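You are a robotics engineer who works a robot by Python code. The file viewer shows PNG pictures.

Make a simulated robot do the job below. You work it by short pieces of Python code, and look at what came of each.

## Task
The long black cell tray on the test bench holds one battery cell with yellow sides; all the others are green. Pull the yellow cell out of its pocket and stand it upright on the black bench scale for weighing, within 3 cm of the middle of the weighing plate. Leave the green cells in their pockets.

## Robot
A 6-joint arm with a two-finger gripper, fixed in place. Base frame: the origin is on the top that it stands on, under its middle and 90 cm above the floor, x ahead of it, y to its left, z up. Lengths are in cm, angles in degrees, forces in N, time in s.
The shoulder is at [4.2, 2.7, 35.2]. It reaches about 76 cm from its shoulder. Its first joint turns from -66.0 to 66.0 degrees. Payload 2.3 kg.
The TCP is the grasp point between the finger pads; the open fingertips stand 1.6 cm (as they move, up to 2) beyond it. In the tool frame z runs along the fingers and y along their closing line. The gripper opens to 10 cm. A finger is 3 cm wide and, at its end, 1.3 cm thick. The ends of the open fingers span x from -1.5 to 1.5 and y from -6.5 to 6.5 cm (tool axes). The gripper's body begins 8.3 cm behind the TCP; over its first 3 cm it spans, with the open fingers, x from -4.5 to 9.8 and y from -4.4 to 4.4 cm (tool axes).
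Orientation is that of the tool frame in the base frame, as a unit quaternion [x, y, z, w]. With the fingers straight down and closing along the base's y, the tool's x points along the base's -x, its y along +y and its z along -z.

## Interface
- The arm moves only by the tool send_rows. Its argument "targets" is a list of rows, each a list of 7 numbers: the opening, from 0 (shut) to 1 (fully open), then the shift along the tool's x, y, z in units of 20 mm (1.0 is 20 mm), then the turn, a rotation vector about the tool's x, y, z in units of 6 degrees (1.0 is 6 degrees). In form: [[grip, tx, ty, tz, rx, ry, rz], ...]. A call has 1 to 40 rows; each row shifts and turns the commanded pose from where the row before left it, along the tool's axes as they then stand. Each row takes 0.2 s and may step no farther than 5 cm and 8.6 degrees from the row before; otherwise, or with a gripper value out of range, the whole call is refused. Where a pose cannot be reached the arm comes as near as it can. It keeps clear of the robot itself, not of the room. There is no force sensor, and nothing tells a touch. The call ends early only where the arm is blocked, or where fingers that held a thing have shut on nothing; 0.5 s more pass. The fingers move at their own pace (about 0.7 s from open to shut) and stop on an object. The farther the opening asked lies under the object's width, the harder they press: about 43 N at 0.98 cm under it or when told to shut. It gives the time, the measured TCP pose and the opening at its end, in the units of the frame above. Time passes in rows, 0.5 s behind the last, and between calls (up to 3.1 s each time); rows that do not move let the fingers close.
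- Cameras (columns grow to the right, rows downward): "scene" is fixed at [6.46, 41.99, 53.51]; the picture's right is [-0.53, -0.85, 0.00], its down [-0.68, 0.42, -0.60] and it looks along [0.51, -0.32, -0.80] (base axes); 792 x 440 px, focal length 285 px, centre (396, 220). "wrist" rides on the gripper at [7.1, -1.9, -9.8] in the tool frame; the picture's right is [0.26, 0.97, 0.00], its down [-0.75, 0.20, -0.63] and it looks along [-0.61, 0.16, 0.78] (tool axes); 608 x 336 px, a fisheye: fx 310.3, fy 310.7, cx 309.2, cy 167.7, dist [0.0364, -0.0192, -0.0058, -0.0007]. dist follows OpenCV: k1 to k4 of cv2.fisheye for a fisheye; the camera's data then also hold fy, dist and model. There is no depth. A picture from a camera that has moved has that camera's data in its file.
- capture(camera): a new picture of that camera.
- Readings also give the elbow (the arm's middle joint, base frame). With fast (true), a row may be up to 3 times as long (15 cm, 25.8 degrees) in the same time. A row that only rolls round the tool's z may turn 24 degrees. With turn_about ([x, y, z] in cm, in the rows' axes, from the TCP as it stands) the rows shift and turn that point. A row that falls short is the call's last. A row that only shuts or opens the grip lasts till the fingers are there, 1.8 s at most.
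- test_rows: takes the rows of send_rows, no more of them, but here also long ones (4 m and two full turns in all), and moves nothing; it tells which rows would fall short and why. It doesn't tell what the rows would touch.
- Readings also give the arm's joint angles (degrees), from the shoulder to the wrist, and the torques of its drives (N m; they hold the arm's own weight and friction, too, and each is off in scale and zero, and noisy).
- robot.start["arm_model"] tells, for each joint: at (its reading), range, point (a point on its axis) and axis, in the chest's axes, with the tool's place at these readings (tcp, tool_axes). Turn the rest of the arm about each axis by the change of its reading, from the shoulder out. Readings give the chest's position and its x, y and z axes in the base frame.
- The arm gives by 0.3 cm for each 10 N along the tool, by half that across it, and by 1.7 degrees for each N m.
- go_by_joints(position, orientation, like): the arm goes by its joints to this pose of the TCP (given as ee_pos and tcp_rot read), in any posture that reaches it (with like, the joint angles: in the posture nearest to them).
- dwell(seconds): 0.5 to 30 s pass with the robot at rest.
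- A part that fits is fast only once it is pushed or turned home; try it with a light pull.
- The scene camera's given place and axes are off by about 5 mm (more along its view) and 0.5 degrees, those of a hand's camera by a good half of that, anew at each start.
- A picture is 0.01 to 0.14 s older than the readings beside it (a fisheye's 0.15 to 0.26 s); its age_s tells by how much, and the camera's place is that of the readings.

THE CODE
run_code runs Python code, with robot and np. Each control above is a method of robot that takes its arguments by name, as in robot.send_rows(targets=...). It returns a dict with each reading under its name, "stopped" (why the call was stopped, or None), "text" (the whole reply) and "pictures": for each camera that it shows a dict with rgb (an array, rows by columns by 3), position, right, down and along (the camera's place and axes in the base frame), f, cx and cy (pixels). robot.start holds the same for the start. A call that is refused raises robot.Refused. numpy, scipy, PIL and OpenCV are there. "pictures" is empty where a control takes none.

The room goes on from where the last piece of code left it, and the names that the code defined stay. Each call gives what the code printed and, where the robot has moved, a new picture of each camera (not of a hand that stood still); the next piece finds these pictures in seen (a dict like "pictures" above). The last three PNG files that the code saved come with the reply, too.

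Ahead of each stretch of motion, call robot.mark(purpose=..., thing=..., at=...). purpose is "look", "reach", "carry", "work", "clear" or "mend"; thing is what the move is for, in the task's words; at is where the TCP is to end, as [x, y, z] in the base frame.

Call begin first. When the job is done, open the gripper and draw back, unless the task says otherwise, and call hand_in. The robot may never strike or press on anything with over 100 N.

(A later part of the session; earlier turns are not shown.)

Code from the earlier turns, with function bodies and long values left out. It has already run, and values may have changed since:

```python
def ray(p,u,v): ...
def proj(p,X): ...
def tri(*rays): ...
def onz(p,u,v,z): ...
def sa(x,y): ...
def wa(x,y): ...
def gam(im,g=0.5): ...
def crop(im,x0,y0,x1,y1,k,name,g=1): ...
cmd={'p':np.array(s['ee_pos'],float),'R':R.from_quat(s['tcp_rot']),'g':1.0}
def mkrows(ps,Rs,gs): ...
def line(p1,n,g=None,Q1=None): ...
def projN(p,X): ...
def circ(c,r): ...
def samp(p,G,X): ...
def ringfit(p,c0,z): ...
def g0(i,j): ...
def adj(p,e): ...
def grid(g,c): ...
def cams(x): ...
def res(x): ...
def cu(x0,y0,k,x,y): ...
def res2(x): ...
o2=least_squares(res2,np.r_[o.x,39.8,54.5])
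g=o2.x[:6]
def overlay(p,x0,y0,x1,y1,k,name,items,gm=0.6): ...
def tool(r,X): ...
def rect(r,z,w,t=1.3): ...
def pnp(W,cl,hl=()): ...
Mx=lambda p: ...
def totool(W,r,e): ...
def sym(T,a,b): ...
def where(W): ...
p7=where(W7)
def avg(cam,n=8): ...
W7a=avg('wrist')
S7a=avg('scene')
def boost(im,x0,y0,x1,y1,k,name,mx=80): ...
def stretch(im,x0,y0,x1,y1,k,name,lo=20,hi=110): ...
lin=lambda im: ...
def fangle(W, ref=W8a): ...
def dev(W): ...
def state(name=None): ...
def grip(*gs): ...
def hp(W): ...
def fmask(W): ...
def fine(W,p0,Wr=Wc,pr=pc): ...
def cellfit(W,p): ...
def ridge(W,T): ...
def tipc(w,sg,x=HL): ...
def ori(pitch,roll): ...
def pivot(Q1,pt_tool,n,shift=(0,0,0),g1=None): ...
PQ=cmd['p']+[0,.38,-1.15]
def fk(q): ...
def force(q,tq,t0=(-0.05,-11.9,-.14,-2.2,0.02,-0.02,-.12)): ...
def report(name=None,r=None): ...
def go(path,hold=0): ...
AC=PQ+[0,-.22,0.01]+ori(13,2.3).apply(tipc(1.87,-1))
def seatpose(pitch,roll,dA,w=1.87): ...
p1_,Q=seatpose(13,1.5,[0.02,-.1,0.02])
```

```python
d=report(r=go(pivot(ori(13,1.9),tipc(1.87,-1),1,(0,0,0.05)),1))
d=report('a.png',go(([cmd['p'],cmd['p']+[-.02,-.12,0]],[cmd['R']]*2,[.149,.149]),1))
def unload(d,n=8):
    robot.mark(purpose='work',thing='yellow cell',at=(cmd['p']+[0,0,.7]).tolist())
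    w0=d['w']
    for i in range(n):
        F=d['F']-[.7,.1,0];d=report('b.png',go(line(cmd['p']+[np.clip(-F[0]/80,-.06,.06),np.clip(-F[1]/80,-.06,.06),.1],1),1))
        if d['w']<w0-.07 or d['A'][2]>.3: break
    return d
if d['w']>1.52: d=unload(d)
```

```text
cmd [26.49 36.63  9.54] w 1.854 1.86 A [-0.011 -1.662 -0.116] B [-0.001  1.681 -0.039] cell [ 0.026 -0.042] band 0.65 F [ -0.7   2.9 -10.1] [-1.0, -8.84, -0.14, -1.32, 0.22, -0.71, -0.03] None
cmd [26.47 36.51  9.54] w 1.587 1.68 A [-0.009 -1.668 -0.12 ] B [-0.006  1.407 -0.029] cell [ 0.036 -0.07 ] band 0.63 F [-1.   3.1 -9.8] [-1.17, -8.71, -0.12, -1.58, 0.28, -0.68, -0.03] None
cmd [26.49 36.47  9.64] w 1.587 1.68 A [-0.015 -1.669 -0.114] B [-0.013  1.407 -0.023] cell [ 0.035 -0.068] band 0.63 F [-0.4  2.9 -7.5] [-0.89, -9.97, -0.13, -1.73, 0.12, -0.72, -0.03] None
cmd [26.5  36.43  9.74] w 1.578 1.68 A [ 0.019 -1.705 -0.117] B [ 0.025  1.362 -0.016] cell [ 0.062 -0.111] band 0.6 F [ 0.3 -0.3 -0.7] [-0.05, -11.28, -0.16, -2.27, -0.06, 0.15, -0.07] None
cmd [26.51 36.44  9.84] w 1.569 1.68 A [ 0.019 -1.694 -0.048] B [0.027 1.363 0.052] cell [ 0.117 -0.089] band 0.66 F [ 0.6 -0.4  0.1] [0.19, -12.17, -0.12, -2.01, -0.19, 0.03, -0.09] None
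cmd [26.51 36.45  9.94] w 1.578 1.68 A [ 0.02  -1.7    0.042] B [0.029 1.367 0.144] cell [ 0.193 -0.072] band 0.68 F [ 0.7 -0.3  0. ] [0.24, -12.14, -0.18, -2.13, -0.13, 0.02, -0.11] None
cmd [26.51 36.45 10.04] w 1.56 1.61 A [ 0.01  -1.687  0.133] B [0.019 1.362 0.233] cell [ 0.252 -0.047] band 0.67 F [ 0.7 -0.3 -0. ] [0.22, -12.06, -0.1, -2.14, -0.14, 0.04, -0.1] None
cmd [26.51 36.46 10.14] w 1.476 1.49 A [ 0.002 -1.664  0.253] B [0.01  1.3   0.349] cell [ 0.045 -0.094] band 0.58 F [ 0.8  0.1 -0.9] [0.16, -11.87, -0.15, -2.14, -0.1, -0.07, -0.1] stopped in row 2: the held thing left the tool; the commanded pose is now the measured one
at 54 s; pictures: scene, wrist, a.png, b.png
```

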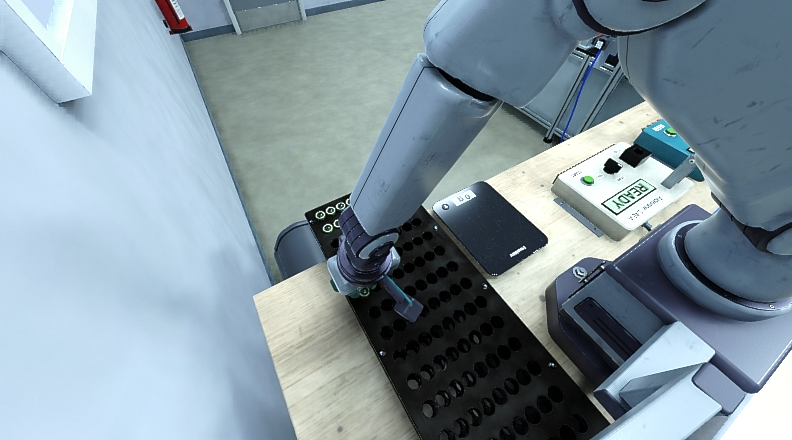

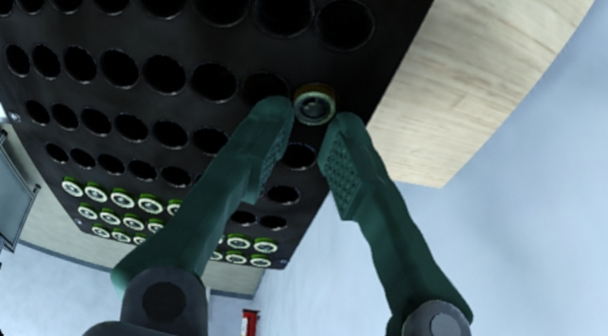

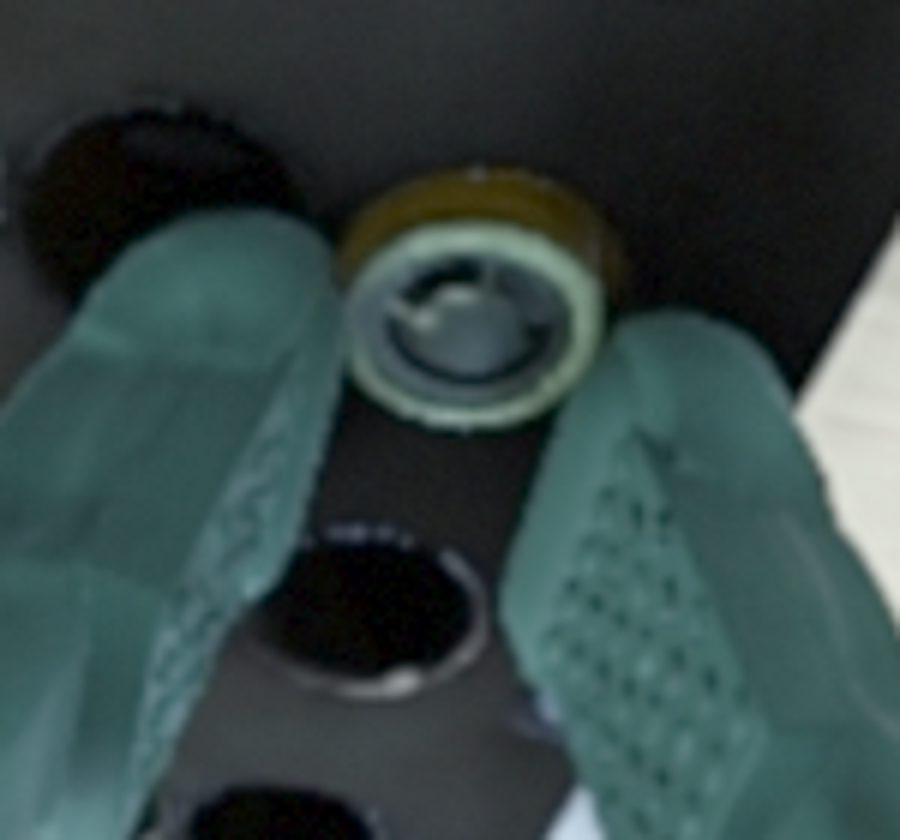

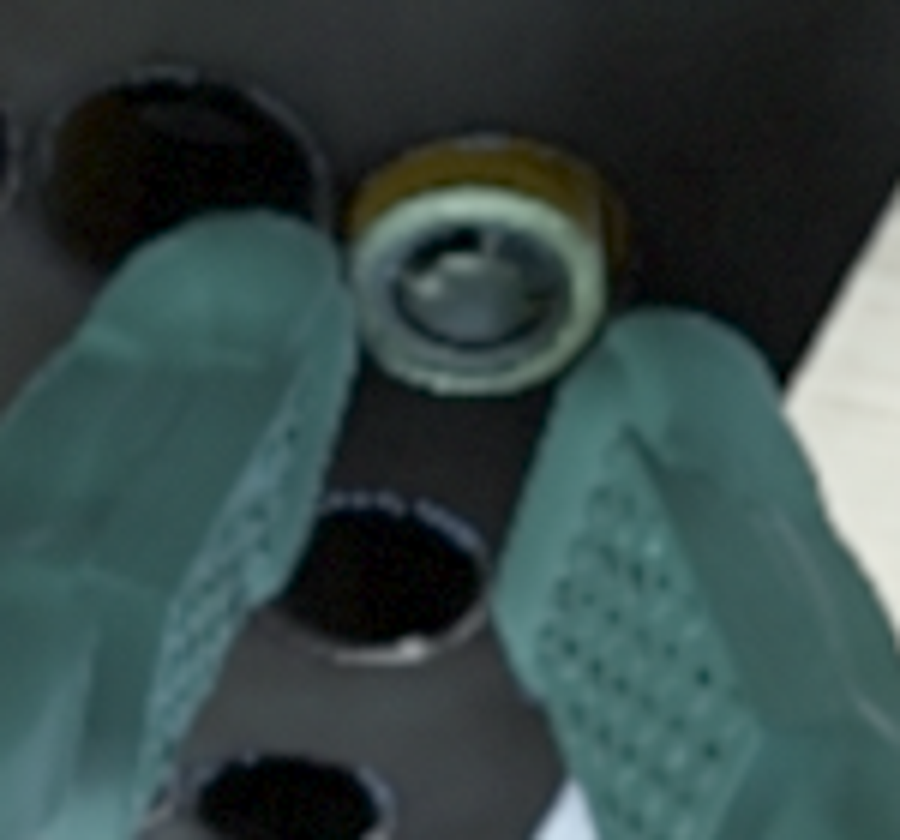

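```python
robot.mark(purpose='mend',thing='yellow cell',at=[26.42,36.64,9.8])
d=report('a.png',go(line([26.42,36.64,9.56],4,.187),1))
```

```text
cmd [26.42 36.64  9.56] w 1.876 1.9 A [ 0.015 -1.667 -0.13 ] B [ 0.023  1.698 -0.034] cell [ 0.032 -0.056] band 0.6 F [ -0.2   3.9 -12.7] [-1.14, -7.8, -0.08, -1.57, 0.25, -0.83, -0.02] None
at 56 s; pictures: scene, wrist, a.png
```

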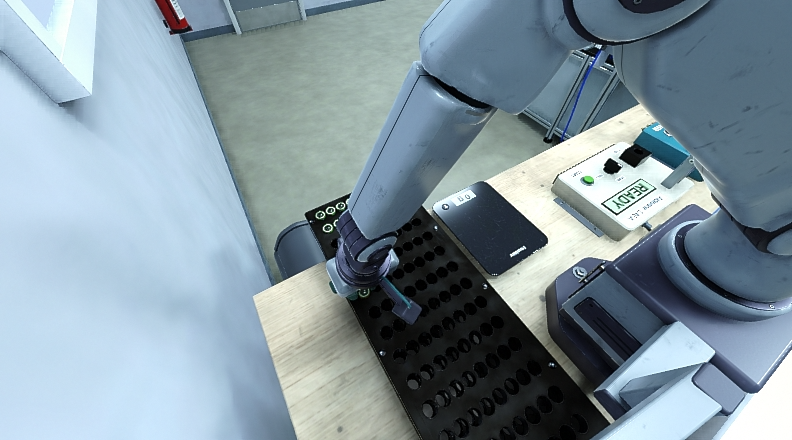

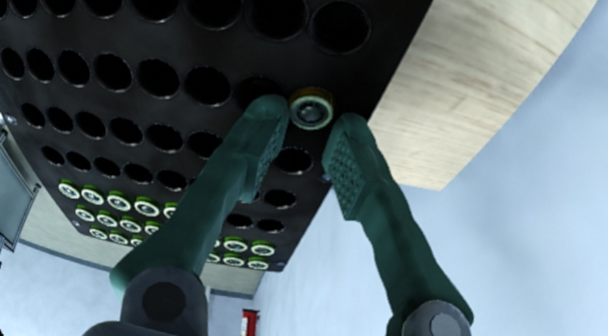

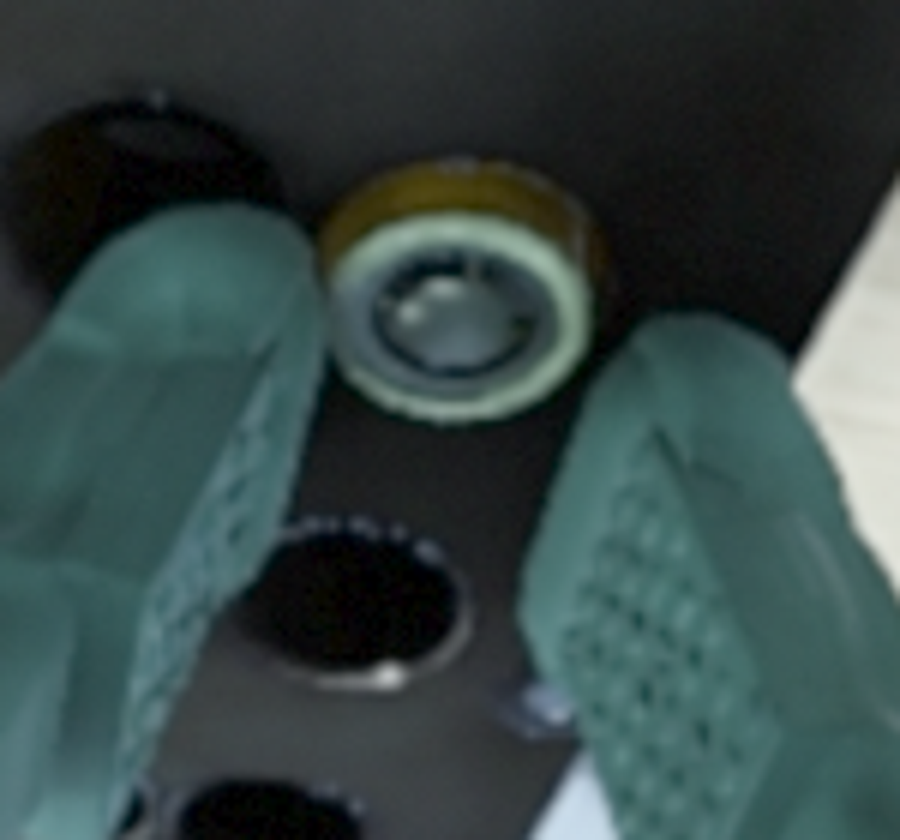

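```python
p0=cmd['p'].copy()
d=report(r=go(([p0,p0+[-.02,-.12,0]],[cmd['R']]*2,[.15,.15])))
if d['w']>1.55 and d['B'][2]<0:
    robot.mark(purpose='work',thing='yellow cell',at=(p0+[0,.1,1.4]).tolist())
    ds=np.array([[-.03,-.14,.25],[-.04,-.12,.62],[-.05,-.1,1.12],[-.05,-.06,1.42],[-.05,.18,1.38],[-.05,.36,1.3],[-.05,.36,1.3],[-.05,.42,1.28]])
    d=report('a.png',go(([p0+x for x in ds],[cmd['R']]*8,[.15]*7+[.19]),1))
```

```text
cmd [26.4  36.52  9.56] w 1.609 1.67 A [-0.01  -1.654 -0.106] B [-0.006  1.444 -0.031] cell [ 0.033 -0.049] band 0.58 F [  2.7   2.5 -12.2] [0.53, -8.6, -0.16, -1.51, 0.11, -0.62, -0.12] None
cmd [26.37 37.06 10.84] w 1.885 1.88 A [-0.112 -1.327  0.954] B [-0.105  2.046  1.047] cell [ 0.049 -0.084] band 0.62 F [ 0.8  0.2 -0.5] [0.22, -12.21, -0.12, -2.11, -0.12, -0.12, -0.1] None
at 58 s; pictures: scene, wrist, a.png
```

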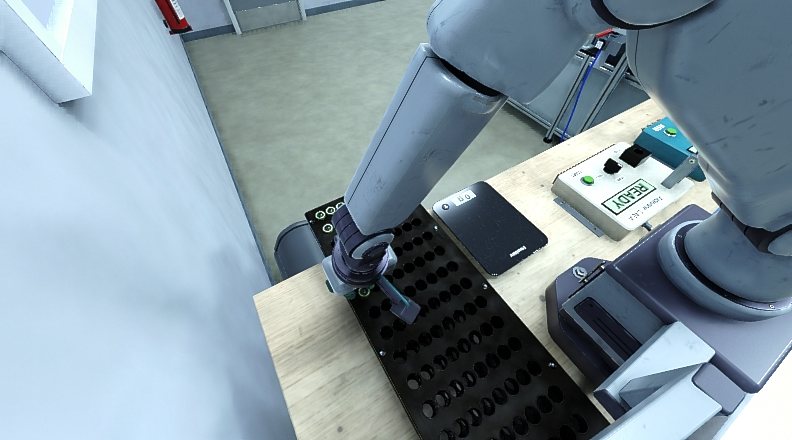

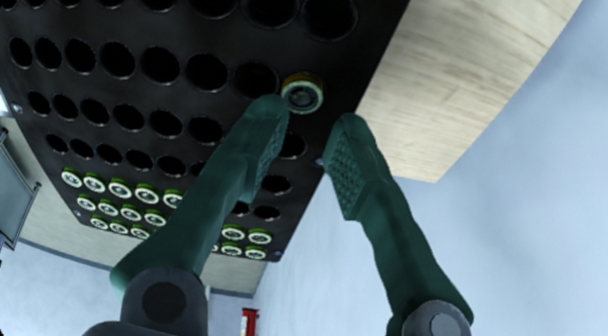

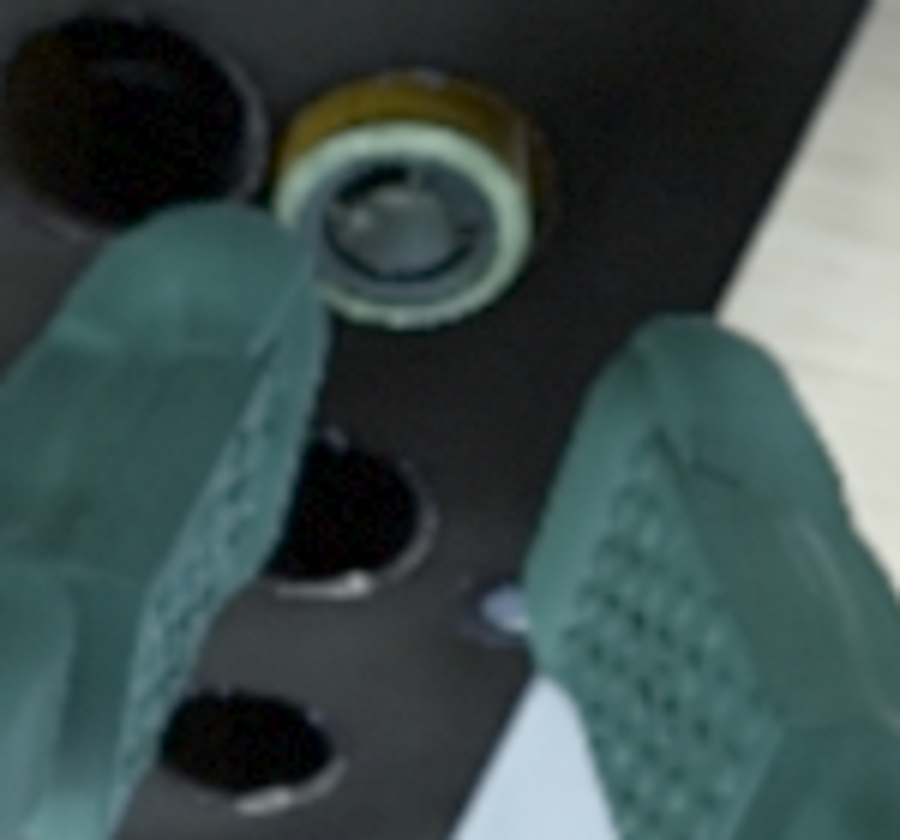

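```python
robot.mark(purpose='mend',thing='yellow cell',at=[26.38,36.62,9.8])
ps=[np.array(x) for x in([26.37,36.75,10.6],[26.37,36.56,10.2],[26.37,36.56,9.8],[26.37,36.58,9.58])]
d=report('a.png',go((ps,[cmd['R']]*4,[.19]*4),1))
```

```text
cmd [26.37 36.58  9.58] w 1.881 1.88 A [-0.123 -1.731 -0.147] B [-0.119  1.639 -0.051] cell [ 0.049 -0.089] band 0.63 F [ 0.5  2.3 -9.4] [-0.55, -8.77, -0.11, -1.72, 0.1, -0.48, -0.07] None
at 60 s; pictures: scene, wrist, a.png
```

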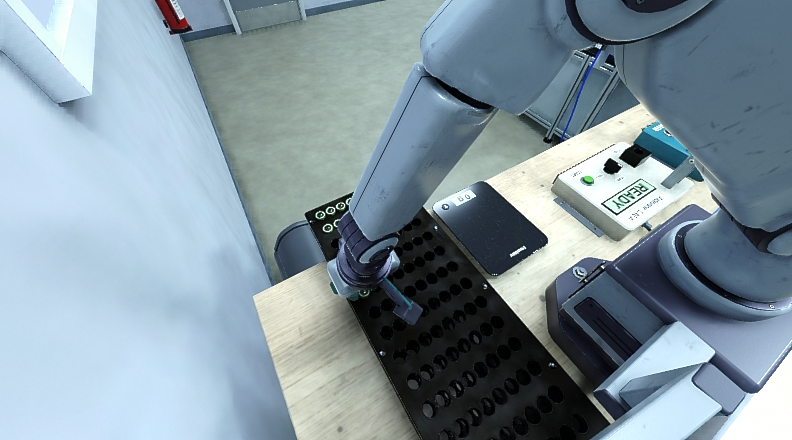

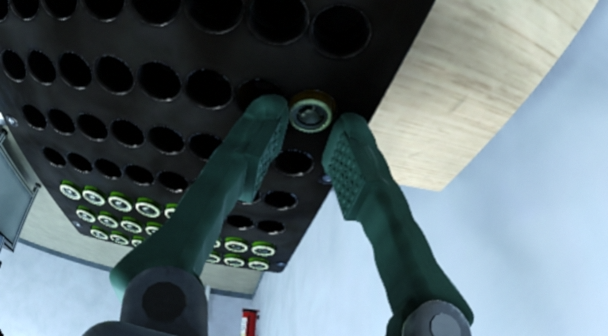

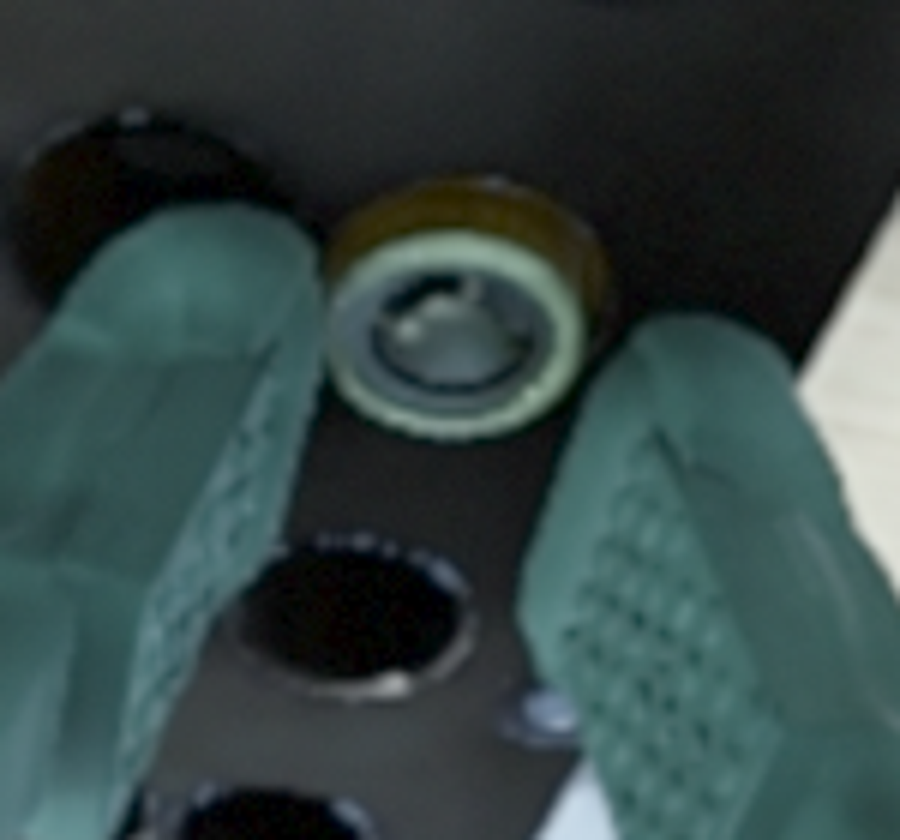

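```python
p0=cmd['p'].copy()
d=report(r=go(([p0,p0+[-.01,-.1,0]],[cmd['R']]*2,[.153,.153]),1))
if d['w']>1.57 and d['B'][2]<0:
    robot.mark(purpose='work',thing='yellow cell',at=(p0+[0,.1,1.3]).tolist())
    ds=np.array([[-.01,-.11,.22],[-.02,-.07,.5],[-.02,-.05,.95],[-.02,-.05,1.25]])
    d=report('a.png',go(([p0+x for x in ds],[cmd['R']]*4,[.153]*4)))
    if d['r']['width']>1.6 and d['band']>.75 or d['w']>1.56:
        path=pivot(ori(13,-0.6),(tipc(1.6,-1)+tipc(1.6,1))/2,2,(0,.36,-.1))
        d=report('b.png',go(path))
```

```text
cmd [26.36 36.48  9.58] w 1.658 1.74 A [-0.117 -1.718 -0.147] B [-0.112  1.428 -0.05 ] cell [ 0.071 -0.094] band 0.58 F [-0.7  3.3 -9.8] [-1.22, -8.8, -0.11, -1.71, 0.18, -0.73, -0.05] None
cmd [26.35 36.53 10.83] w 1.596 1.74 A [-0.141 -1.679  0.785] B [-0.138  1.405  0.885] cell [ 0.066 -0.094] band 0.47 F [ 0.7 -0.3 -0.4] [0.23, -11.84, -0.15, -2.17, -0.08, 0.06, -0.13] None
cmd [26.35 36.94 10.73] w 1.583 1.69 A [-0.178 -1.473  0.938] B [-0.17   1.6    0.908] cell [-0.034 -0.088] band 0.51 F [ 2.1  3.3 -2.7] [-0.09, -11.97, -0.09, -3.45, -0.03, -0.8, -0.08] None
at 62 s; pictures: scene, wrist, a.png, b.png
```

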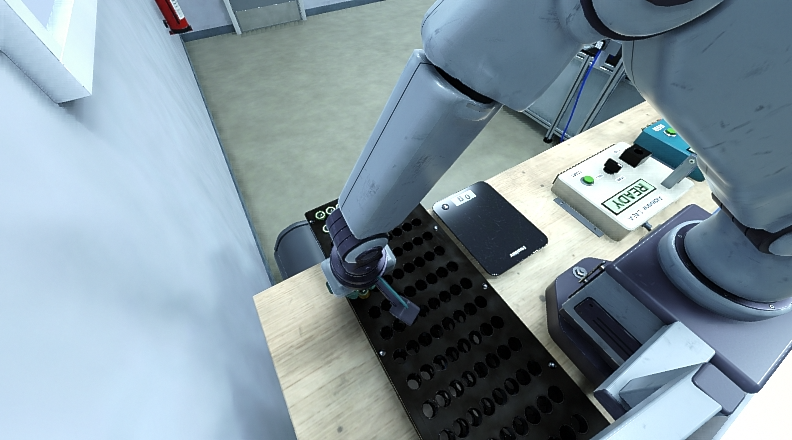

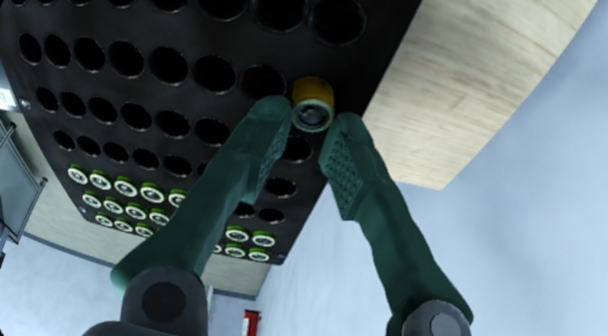

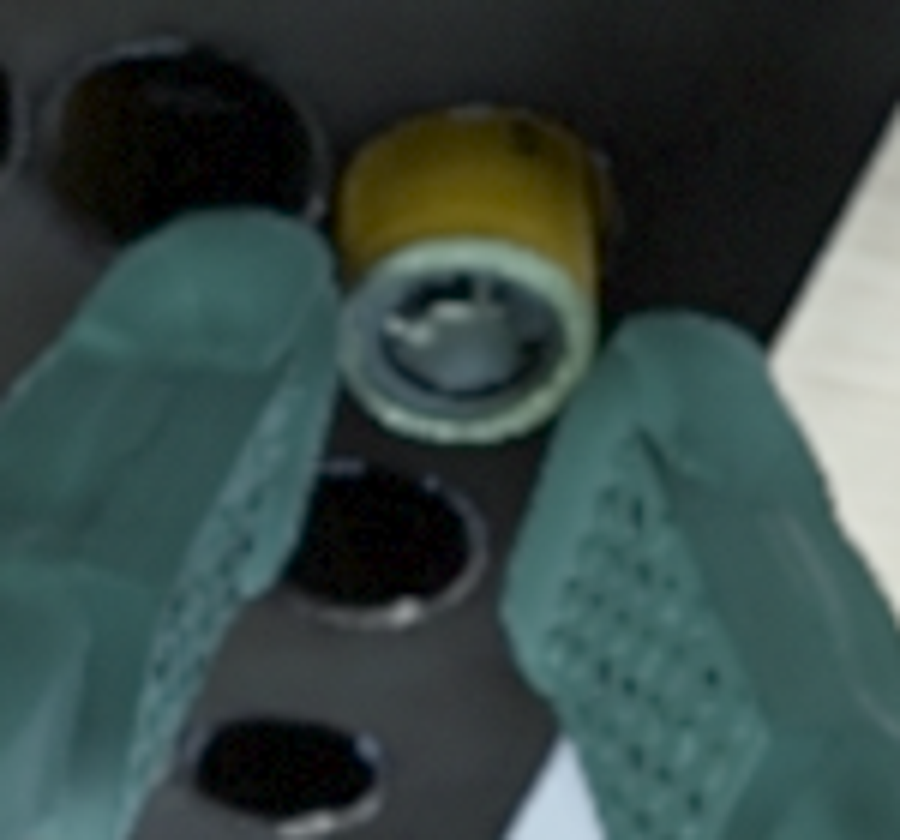

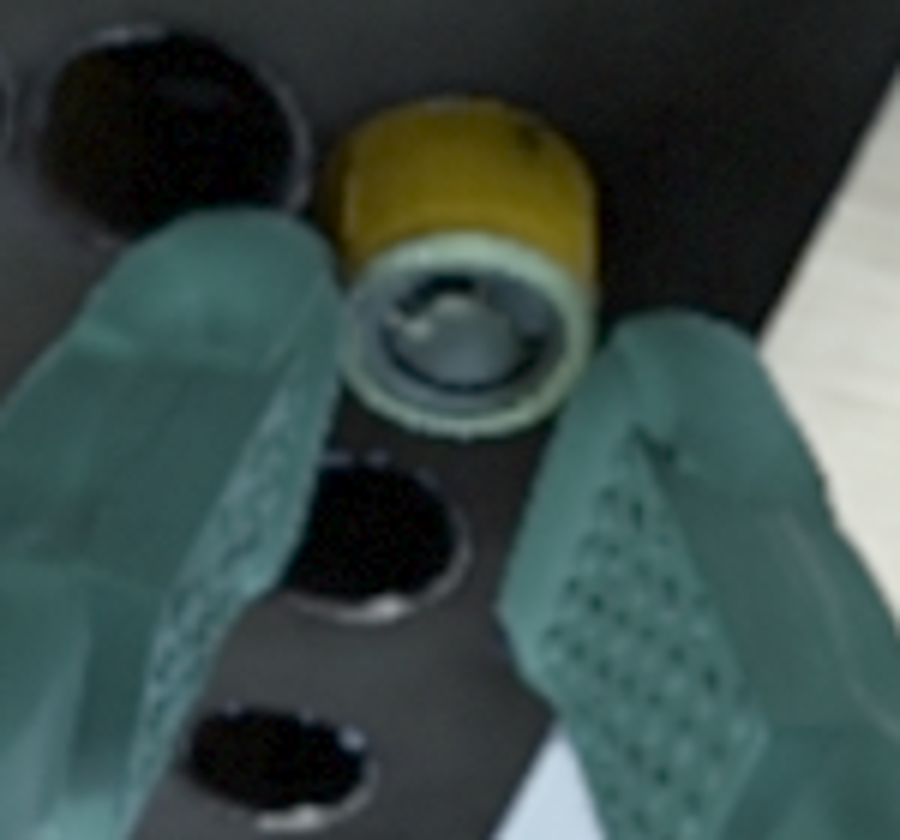

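```python
p0=cmd['p'].copy()
ds=np.array([[-.04,.16,-.14],[-.06,.24,-.22],[-.06,.32,-.25]])
d=report('a.png',go(([p0+x for x in ds],[cmd['R']]*3,[.153,.153,.19])))
```

```text
cmd [26.29 37.26 10.48] w 1.947 1.97 A [-0.243 -1.453  0.578] B [-0.234  1.983  0.513] cell [-0.048  0.007] band 0.5 F [ 1.9  7.1 -3.8] [-1.05, -13.02, -0.13, -4.21, -0.04, -1.78, -0.05] None
at 63 s; pictures: scene, wrist, a.png
```

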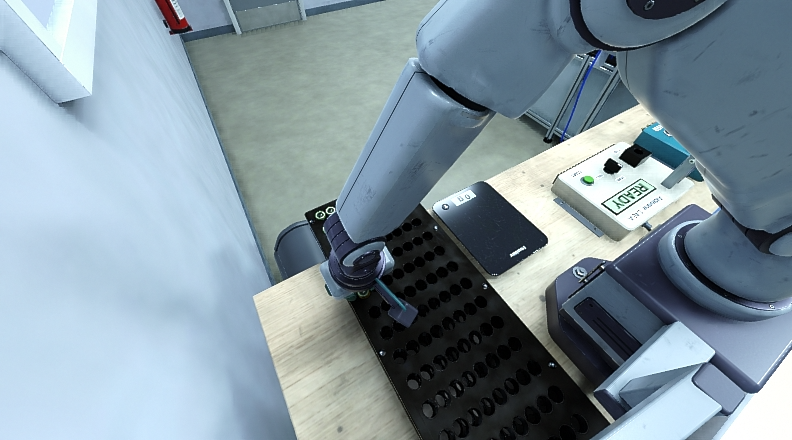

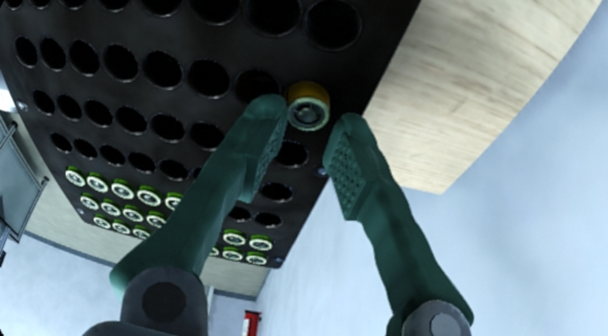

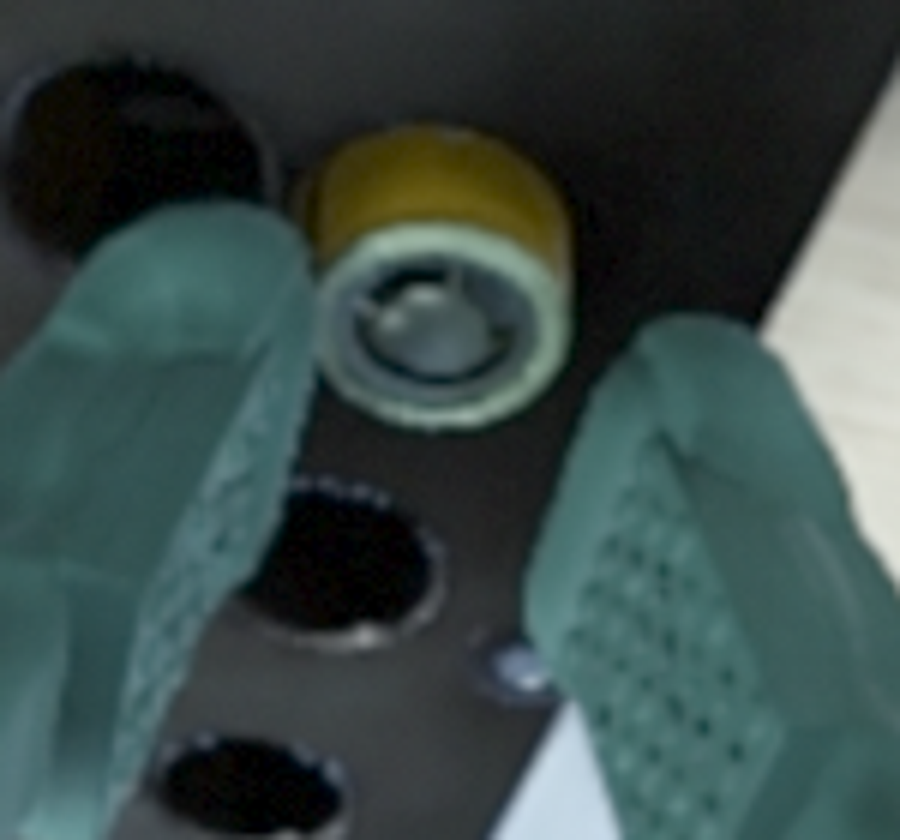

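```python
Q0=cmd['R'];piv=tipc(1.94,-1)+Q0.inv().apply([0,.63,-.36])
path=pivot(ori(13,-9.4),piv,5,(0,.03,-.03))
print(robot.test_rows(targets=mkrows(*path))['text'])
robot.mark(purpose='work',thing='yellow cell',at=path[0][-1].tolist())
e_=path[0][-1]
path=(path[0]+[e_,e_,e_+[0,-.2,0]],path[1]+[path[1][-1]]*3,path[2]+[.19,.148,.148])
d=report('a.png',go(path))
```

```text
every row is in reach
cmd [26.29 37.33 10.26] w 1.418 1.48 A [-0.166 -0.932  0.741] B [-0.155  1.936  0.26 ] cell [-0.024  0.035] band 0.61 F [ 1.2 -0.6  0.5] [0.31, -12.03, -0.16, -2.2, -0.29, 0.1, -0.08] None
at 66 s; pictures: scene, wrist, a.png
```

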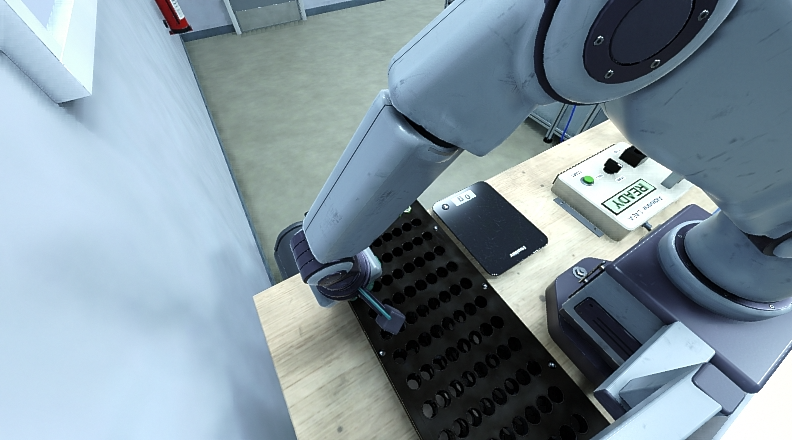

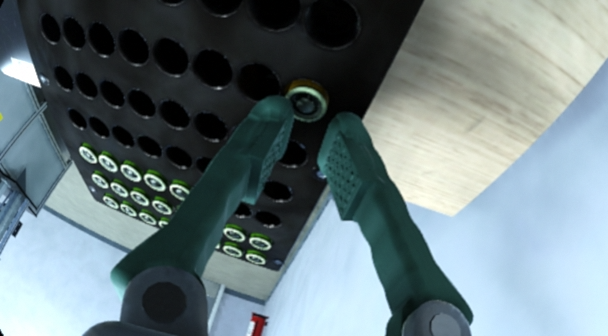

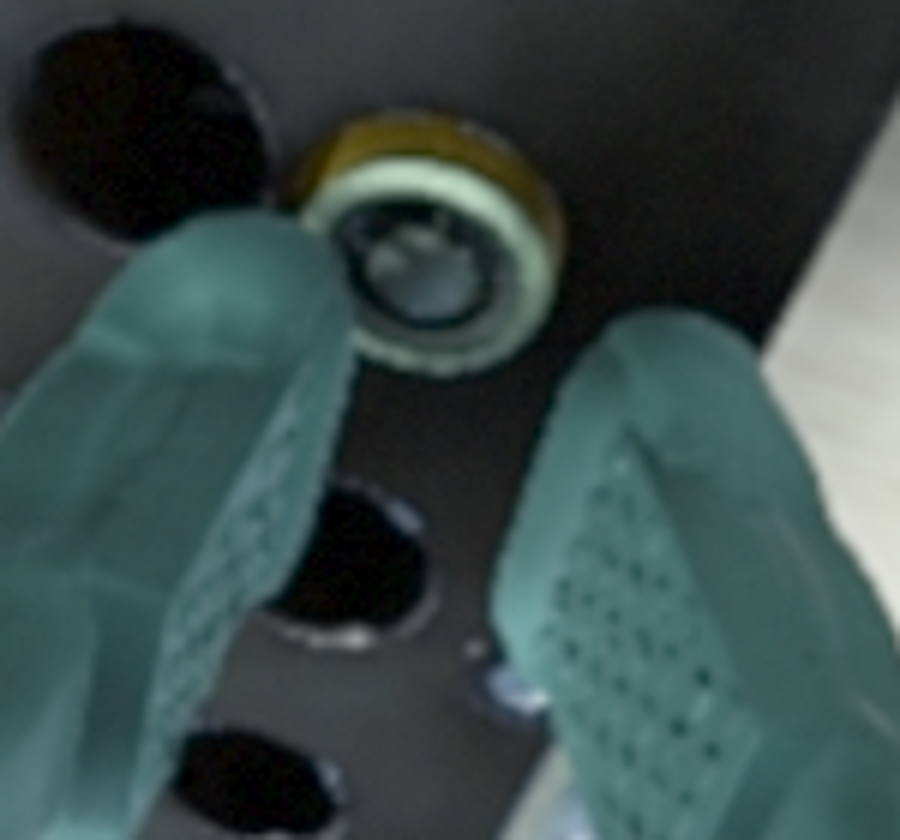

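```python
p7f,_t=fine(W7a,p7);p7f=dict(p7f);p7f['rgb']=np.clip(W7a['rgb']*5,0,255)
it=[]
for c in((7,7),(7,6),(7,5),(6,7),(6,6),(6,5)):
    X=grid(g,c)
    for z,col in((7.86,(255,0,0)),(6.86,(255,255,0)),(2.8,(0,255,255))):
        it.append((circ([X[0],X[1],z],.98)[::2],col))
overlay(p7f,170,0,380,90,7,'a.png',it,0.6)
overlay(p7f,170,0,380,90,7,'b.png',[],0.6)
Sx=adj(S7a,o2.x[6:12]);Sx['rgb']=np.clip(S7a['rgb']*3.5,0,255);it=[]
for c in[(i,j) for i in(8,9,10) for j in(7,6)]:
    X=grid(g,c)
    for z,col in((7.86,(255,0,0)),(6.86,(255,255,0)),(2.8,(0,255,255))):
        it.append((circ([X[0],X[1],z],.98)[::3],col))
overlay(Sx,380,335,460,425,13,'c.png',it,0.6)
```

```text
at 66 s; pictures: a.png, b.png, c.png
```

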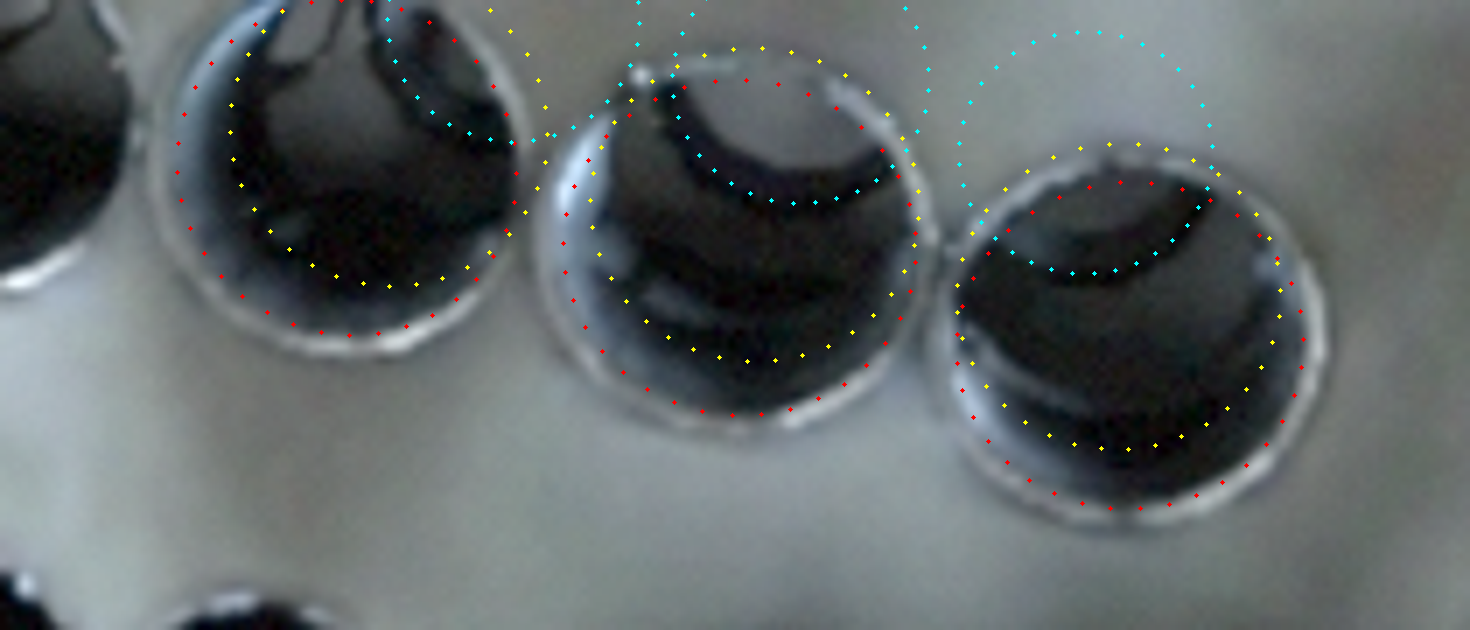

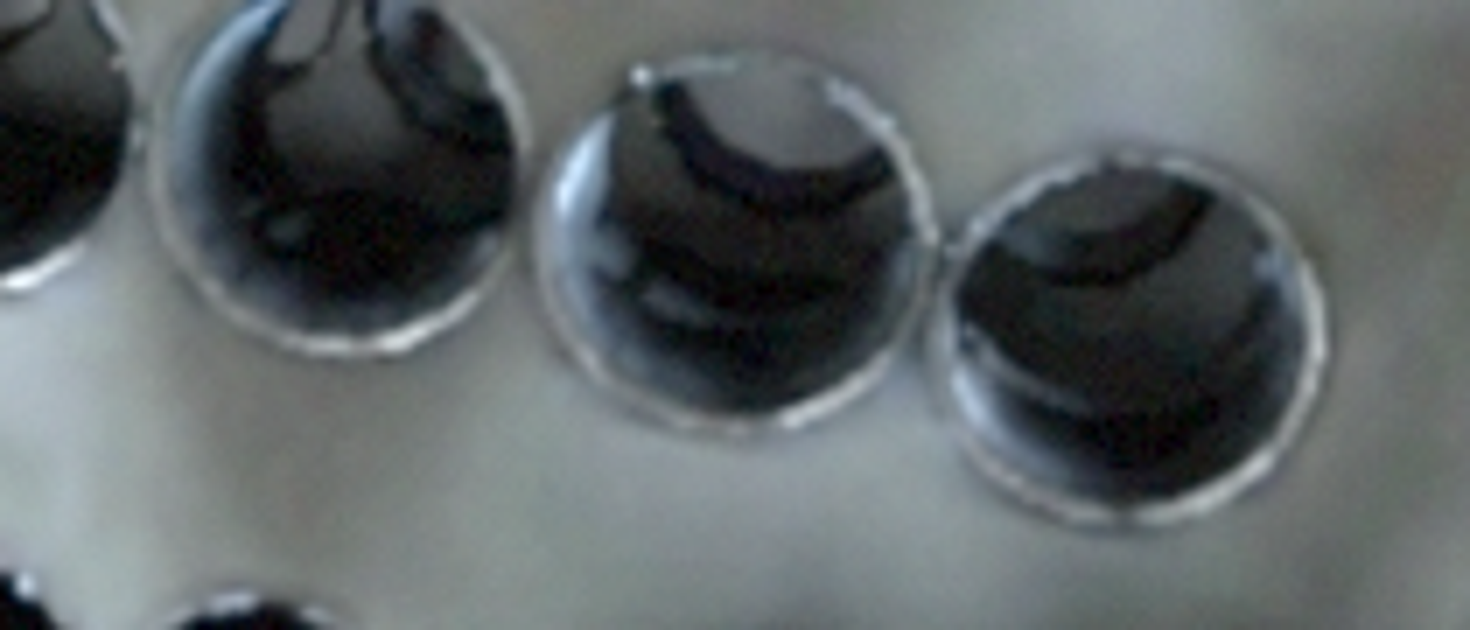

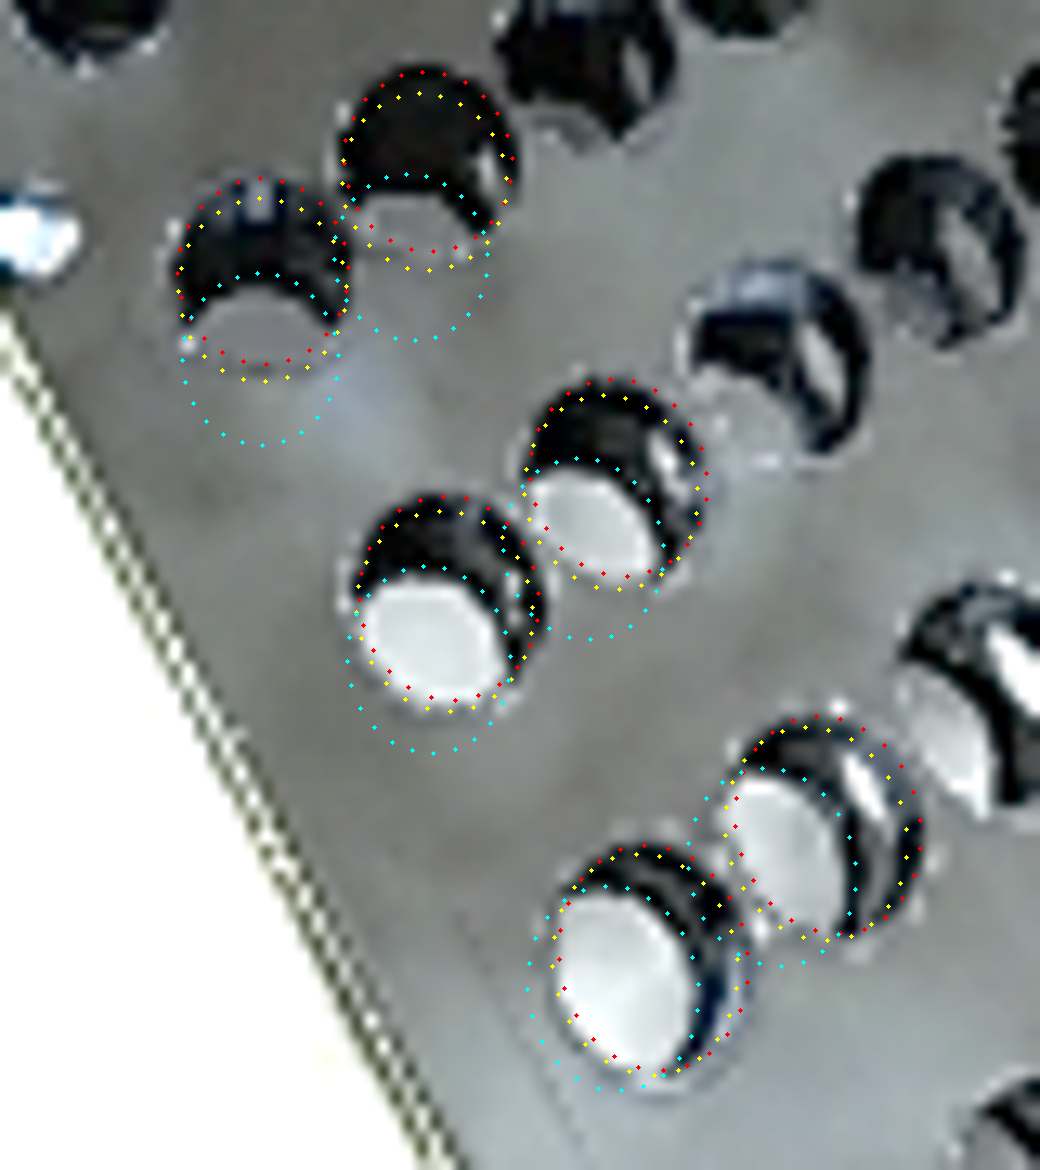

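```python
robot.mark(purpose='mend',thing='yellow cell',at=[26.38,36.6,9.8])
path=line([26.37,36.6,10.3],3,.19,ori(13,1.9))
ps=[np.array(x) for x in([26.37,36.56,10.1],[26.37,36.56,9.8],[26.37,36.58,9.58])]
d=report('a.png',go((path[0]+ps,path[1]+[path[1][-1]]*3,[.19]*6),1))
```

```text
cmd [26.37 36.58  9.58] w 1.858 1.88 A [-0.071 -1.819 -0.158] B [-0.062  1.527 -0.044] cell [-0.018 -0.026] band 0.56 F [ 1.6  1.6 -9.1] [-0.03, -8.5, -0.09, -2.1, 0.11, -0.22, -0.14] None
at 67 s; pictures: scene, wrist, a.png
```

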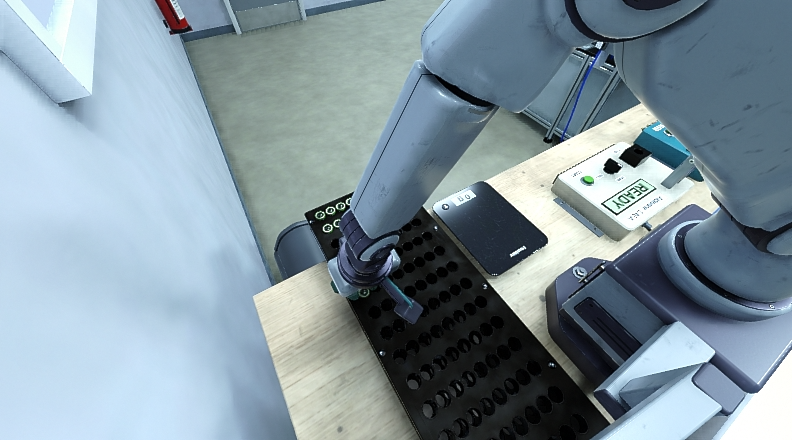

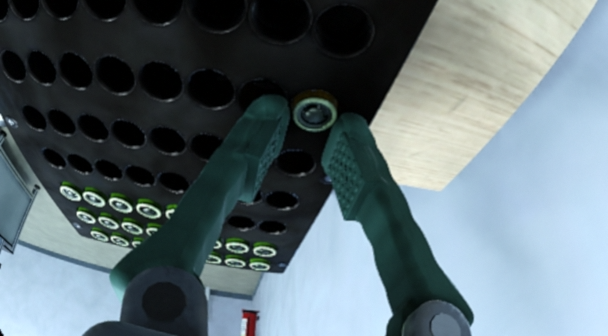

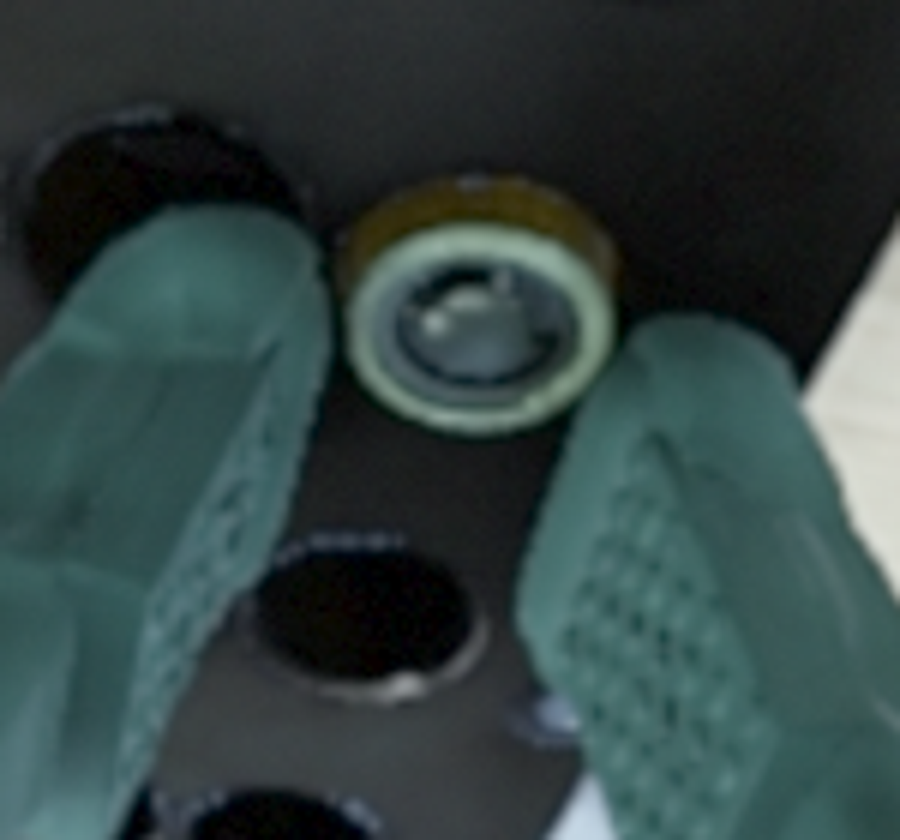

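```python
ps=[np.array(x) for x in([26.34,36.64,9.92],[26.30,36.67,9.8],[26.30,36.66,9.58])]
d=report('a.png',go((ps,[cmd['R']]*3,[.19]*3),1))
```

```text
cmd [26.3  36.66  9.58] w 1.885 1.88 A [-0.088 -1.75  -0.141] B [-0.075  1.624 -0.035] cell [-0.005  0.036] band 0.56 F [ 3.3  3.8 -9.7] [0.18, -9.55, -0.14, -2.8, -0.03, -0.84, -0.13] None
at 68 s; pictures: scene, wrist, a.png
```

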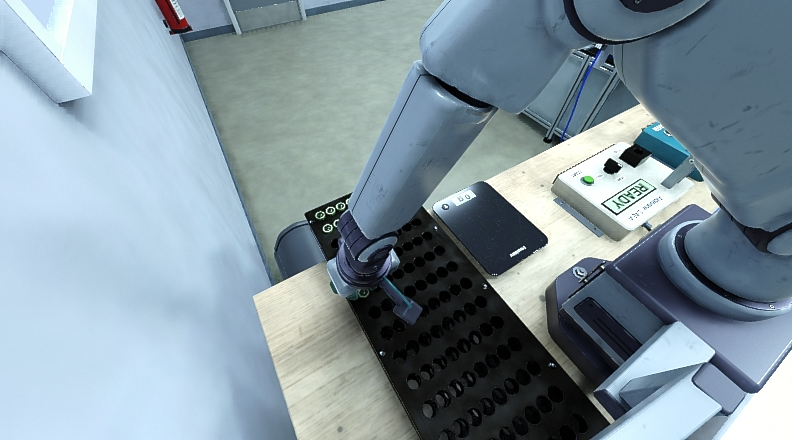

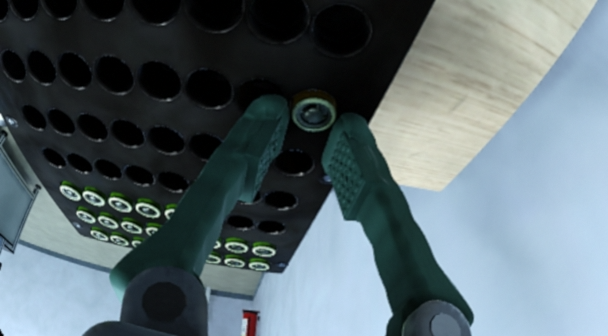

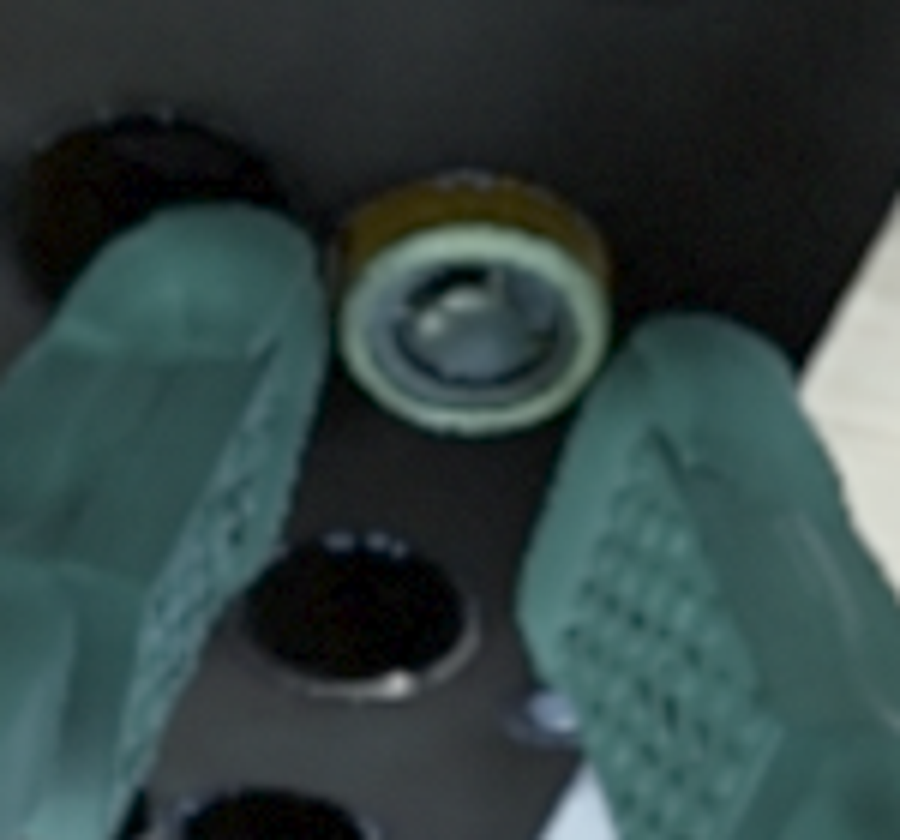

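```python
p0=np.array([26.29,36.60,9.58])
d=report('a.png',go(([cmd['p'],p0+[-.01,-.1,0]],[cmd['R']]*2,[.153,.153]),1))
if d['w']>1.59 and d['B'][2]<0:
    MID=(tipc(1.6,-1)+tipc(1.6,1))/2;m0=p0+cmd['R'].apply(MID)
    tab=[(-.01,-.11,.22,1.9),(-.02,-.06,.7,1.2),(-.03,-.02,1.9,.8),(-.04,0,3.3,.8),(-.04,0,4.45,.8),(-.04,.15,4.85,-.8),(-.04,.45,4.85,-3.6),(-.05,.72,4.8,-5.4),(-.07,.98,4.6,-5.5)]
    Qs=[ori(13,t[3]) for t in tab];ps=[m0+t[:3]-Q.apply(MID) for t,Q in zip(tab,Qs)]
    robot.mark(purpose='work',thing='yellow cell',at=ps[-1].tolist())
    r=go((ps,Qs,[.153]*len(tab)))
    print(r['text']);d=report('b.png',r)
```

```text
cmd [26.28 36.5   9.58] w 1.494 1.5 A [-0.094 -1.571  0.019] B [-0.082  1.411  0.122] cell [-0.085  0.008] band 0.53 F [ 0.4 -0.3 -2.2] [-0.04, -10.98, -0.15, -1.81, -0.19, 0.08, -0.08] stopped in row 3: the held thing left the tool; the commanded pose is now the measured one
at 70 s; pictures: scene, wrist, a.png
```

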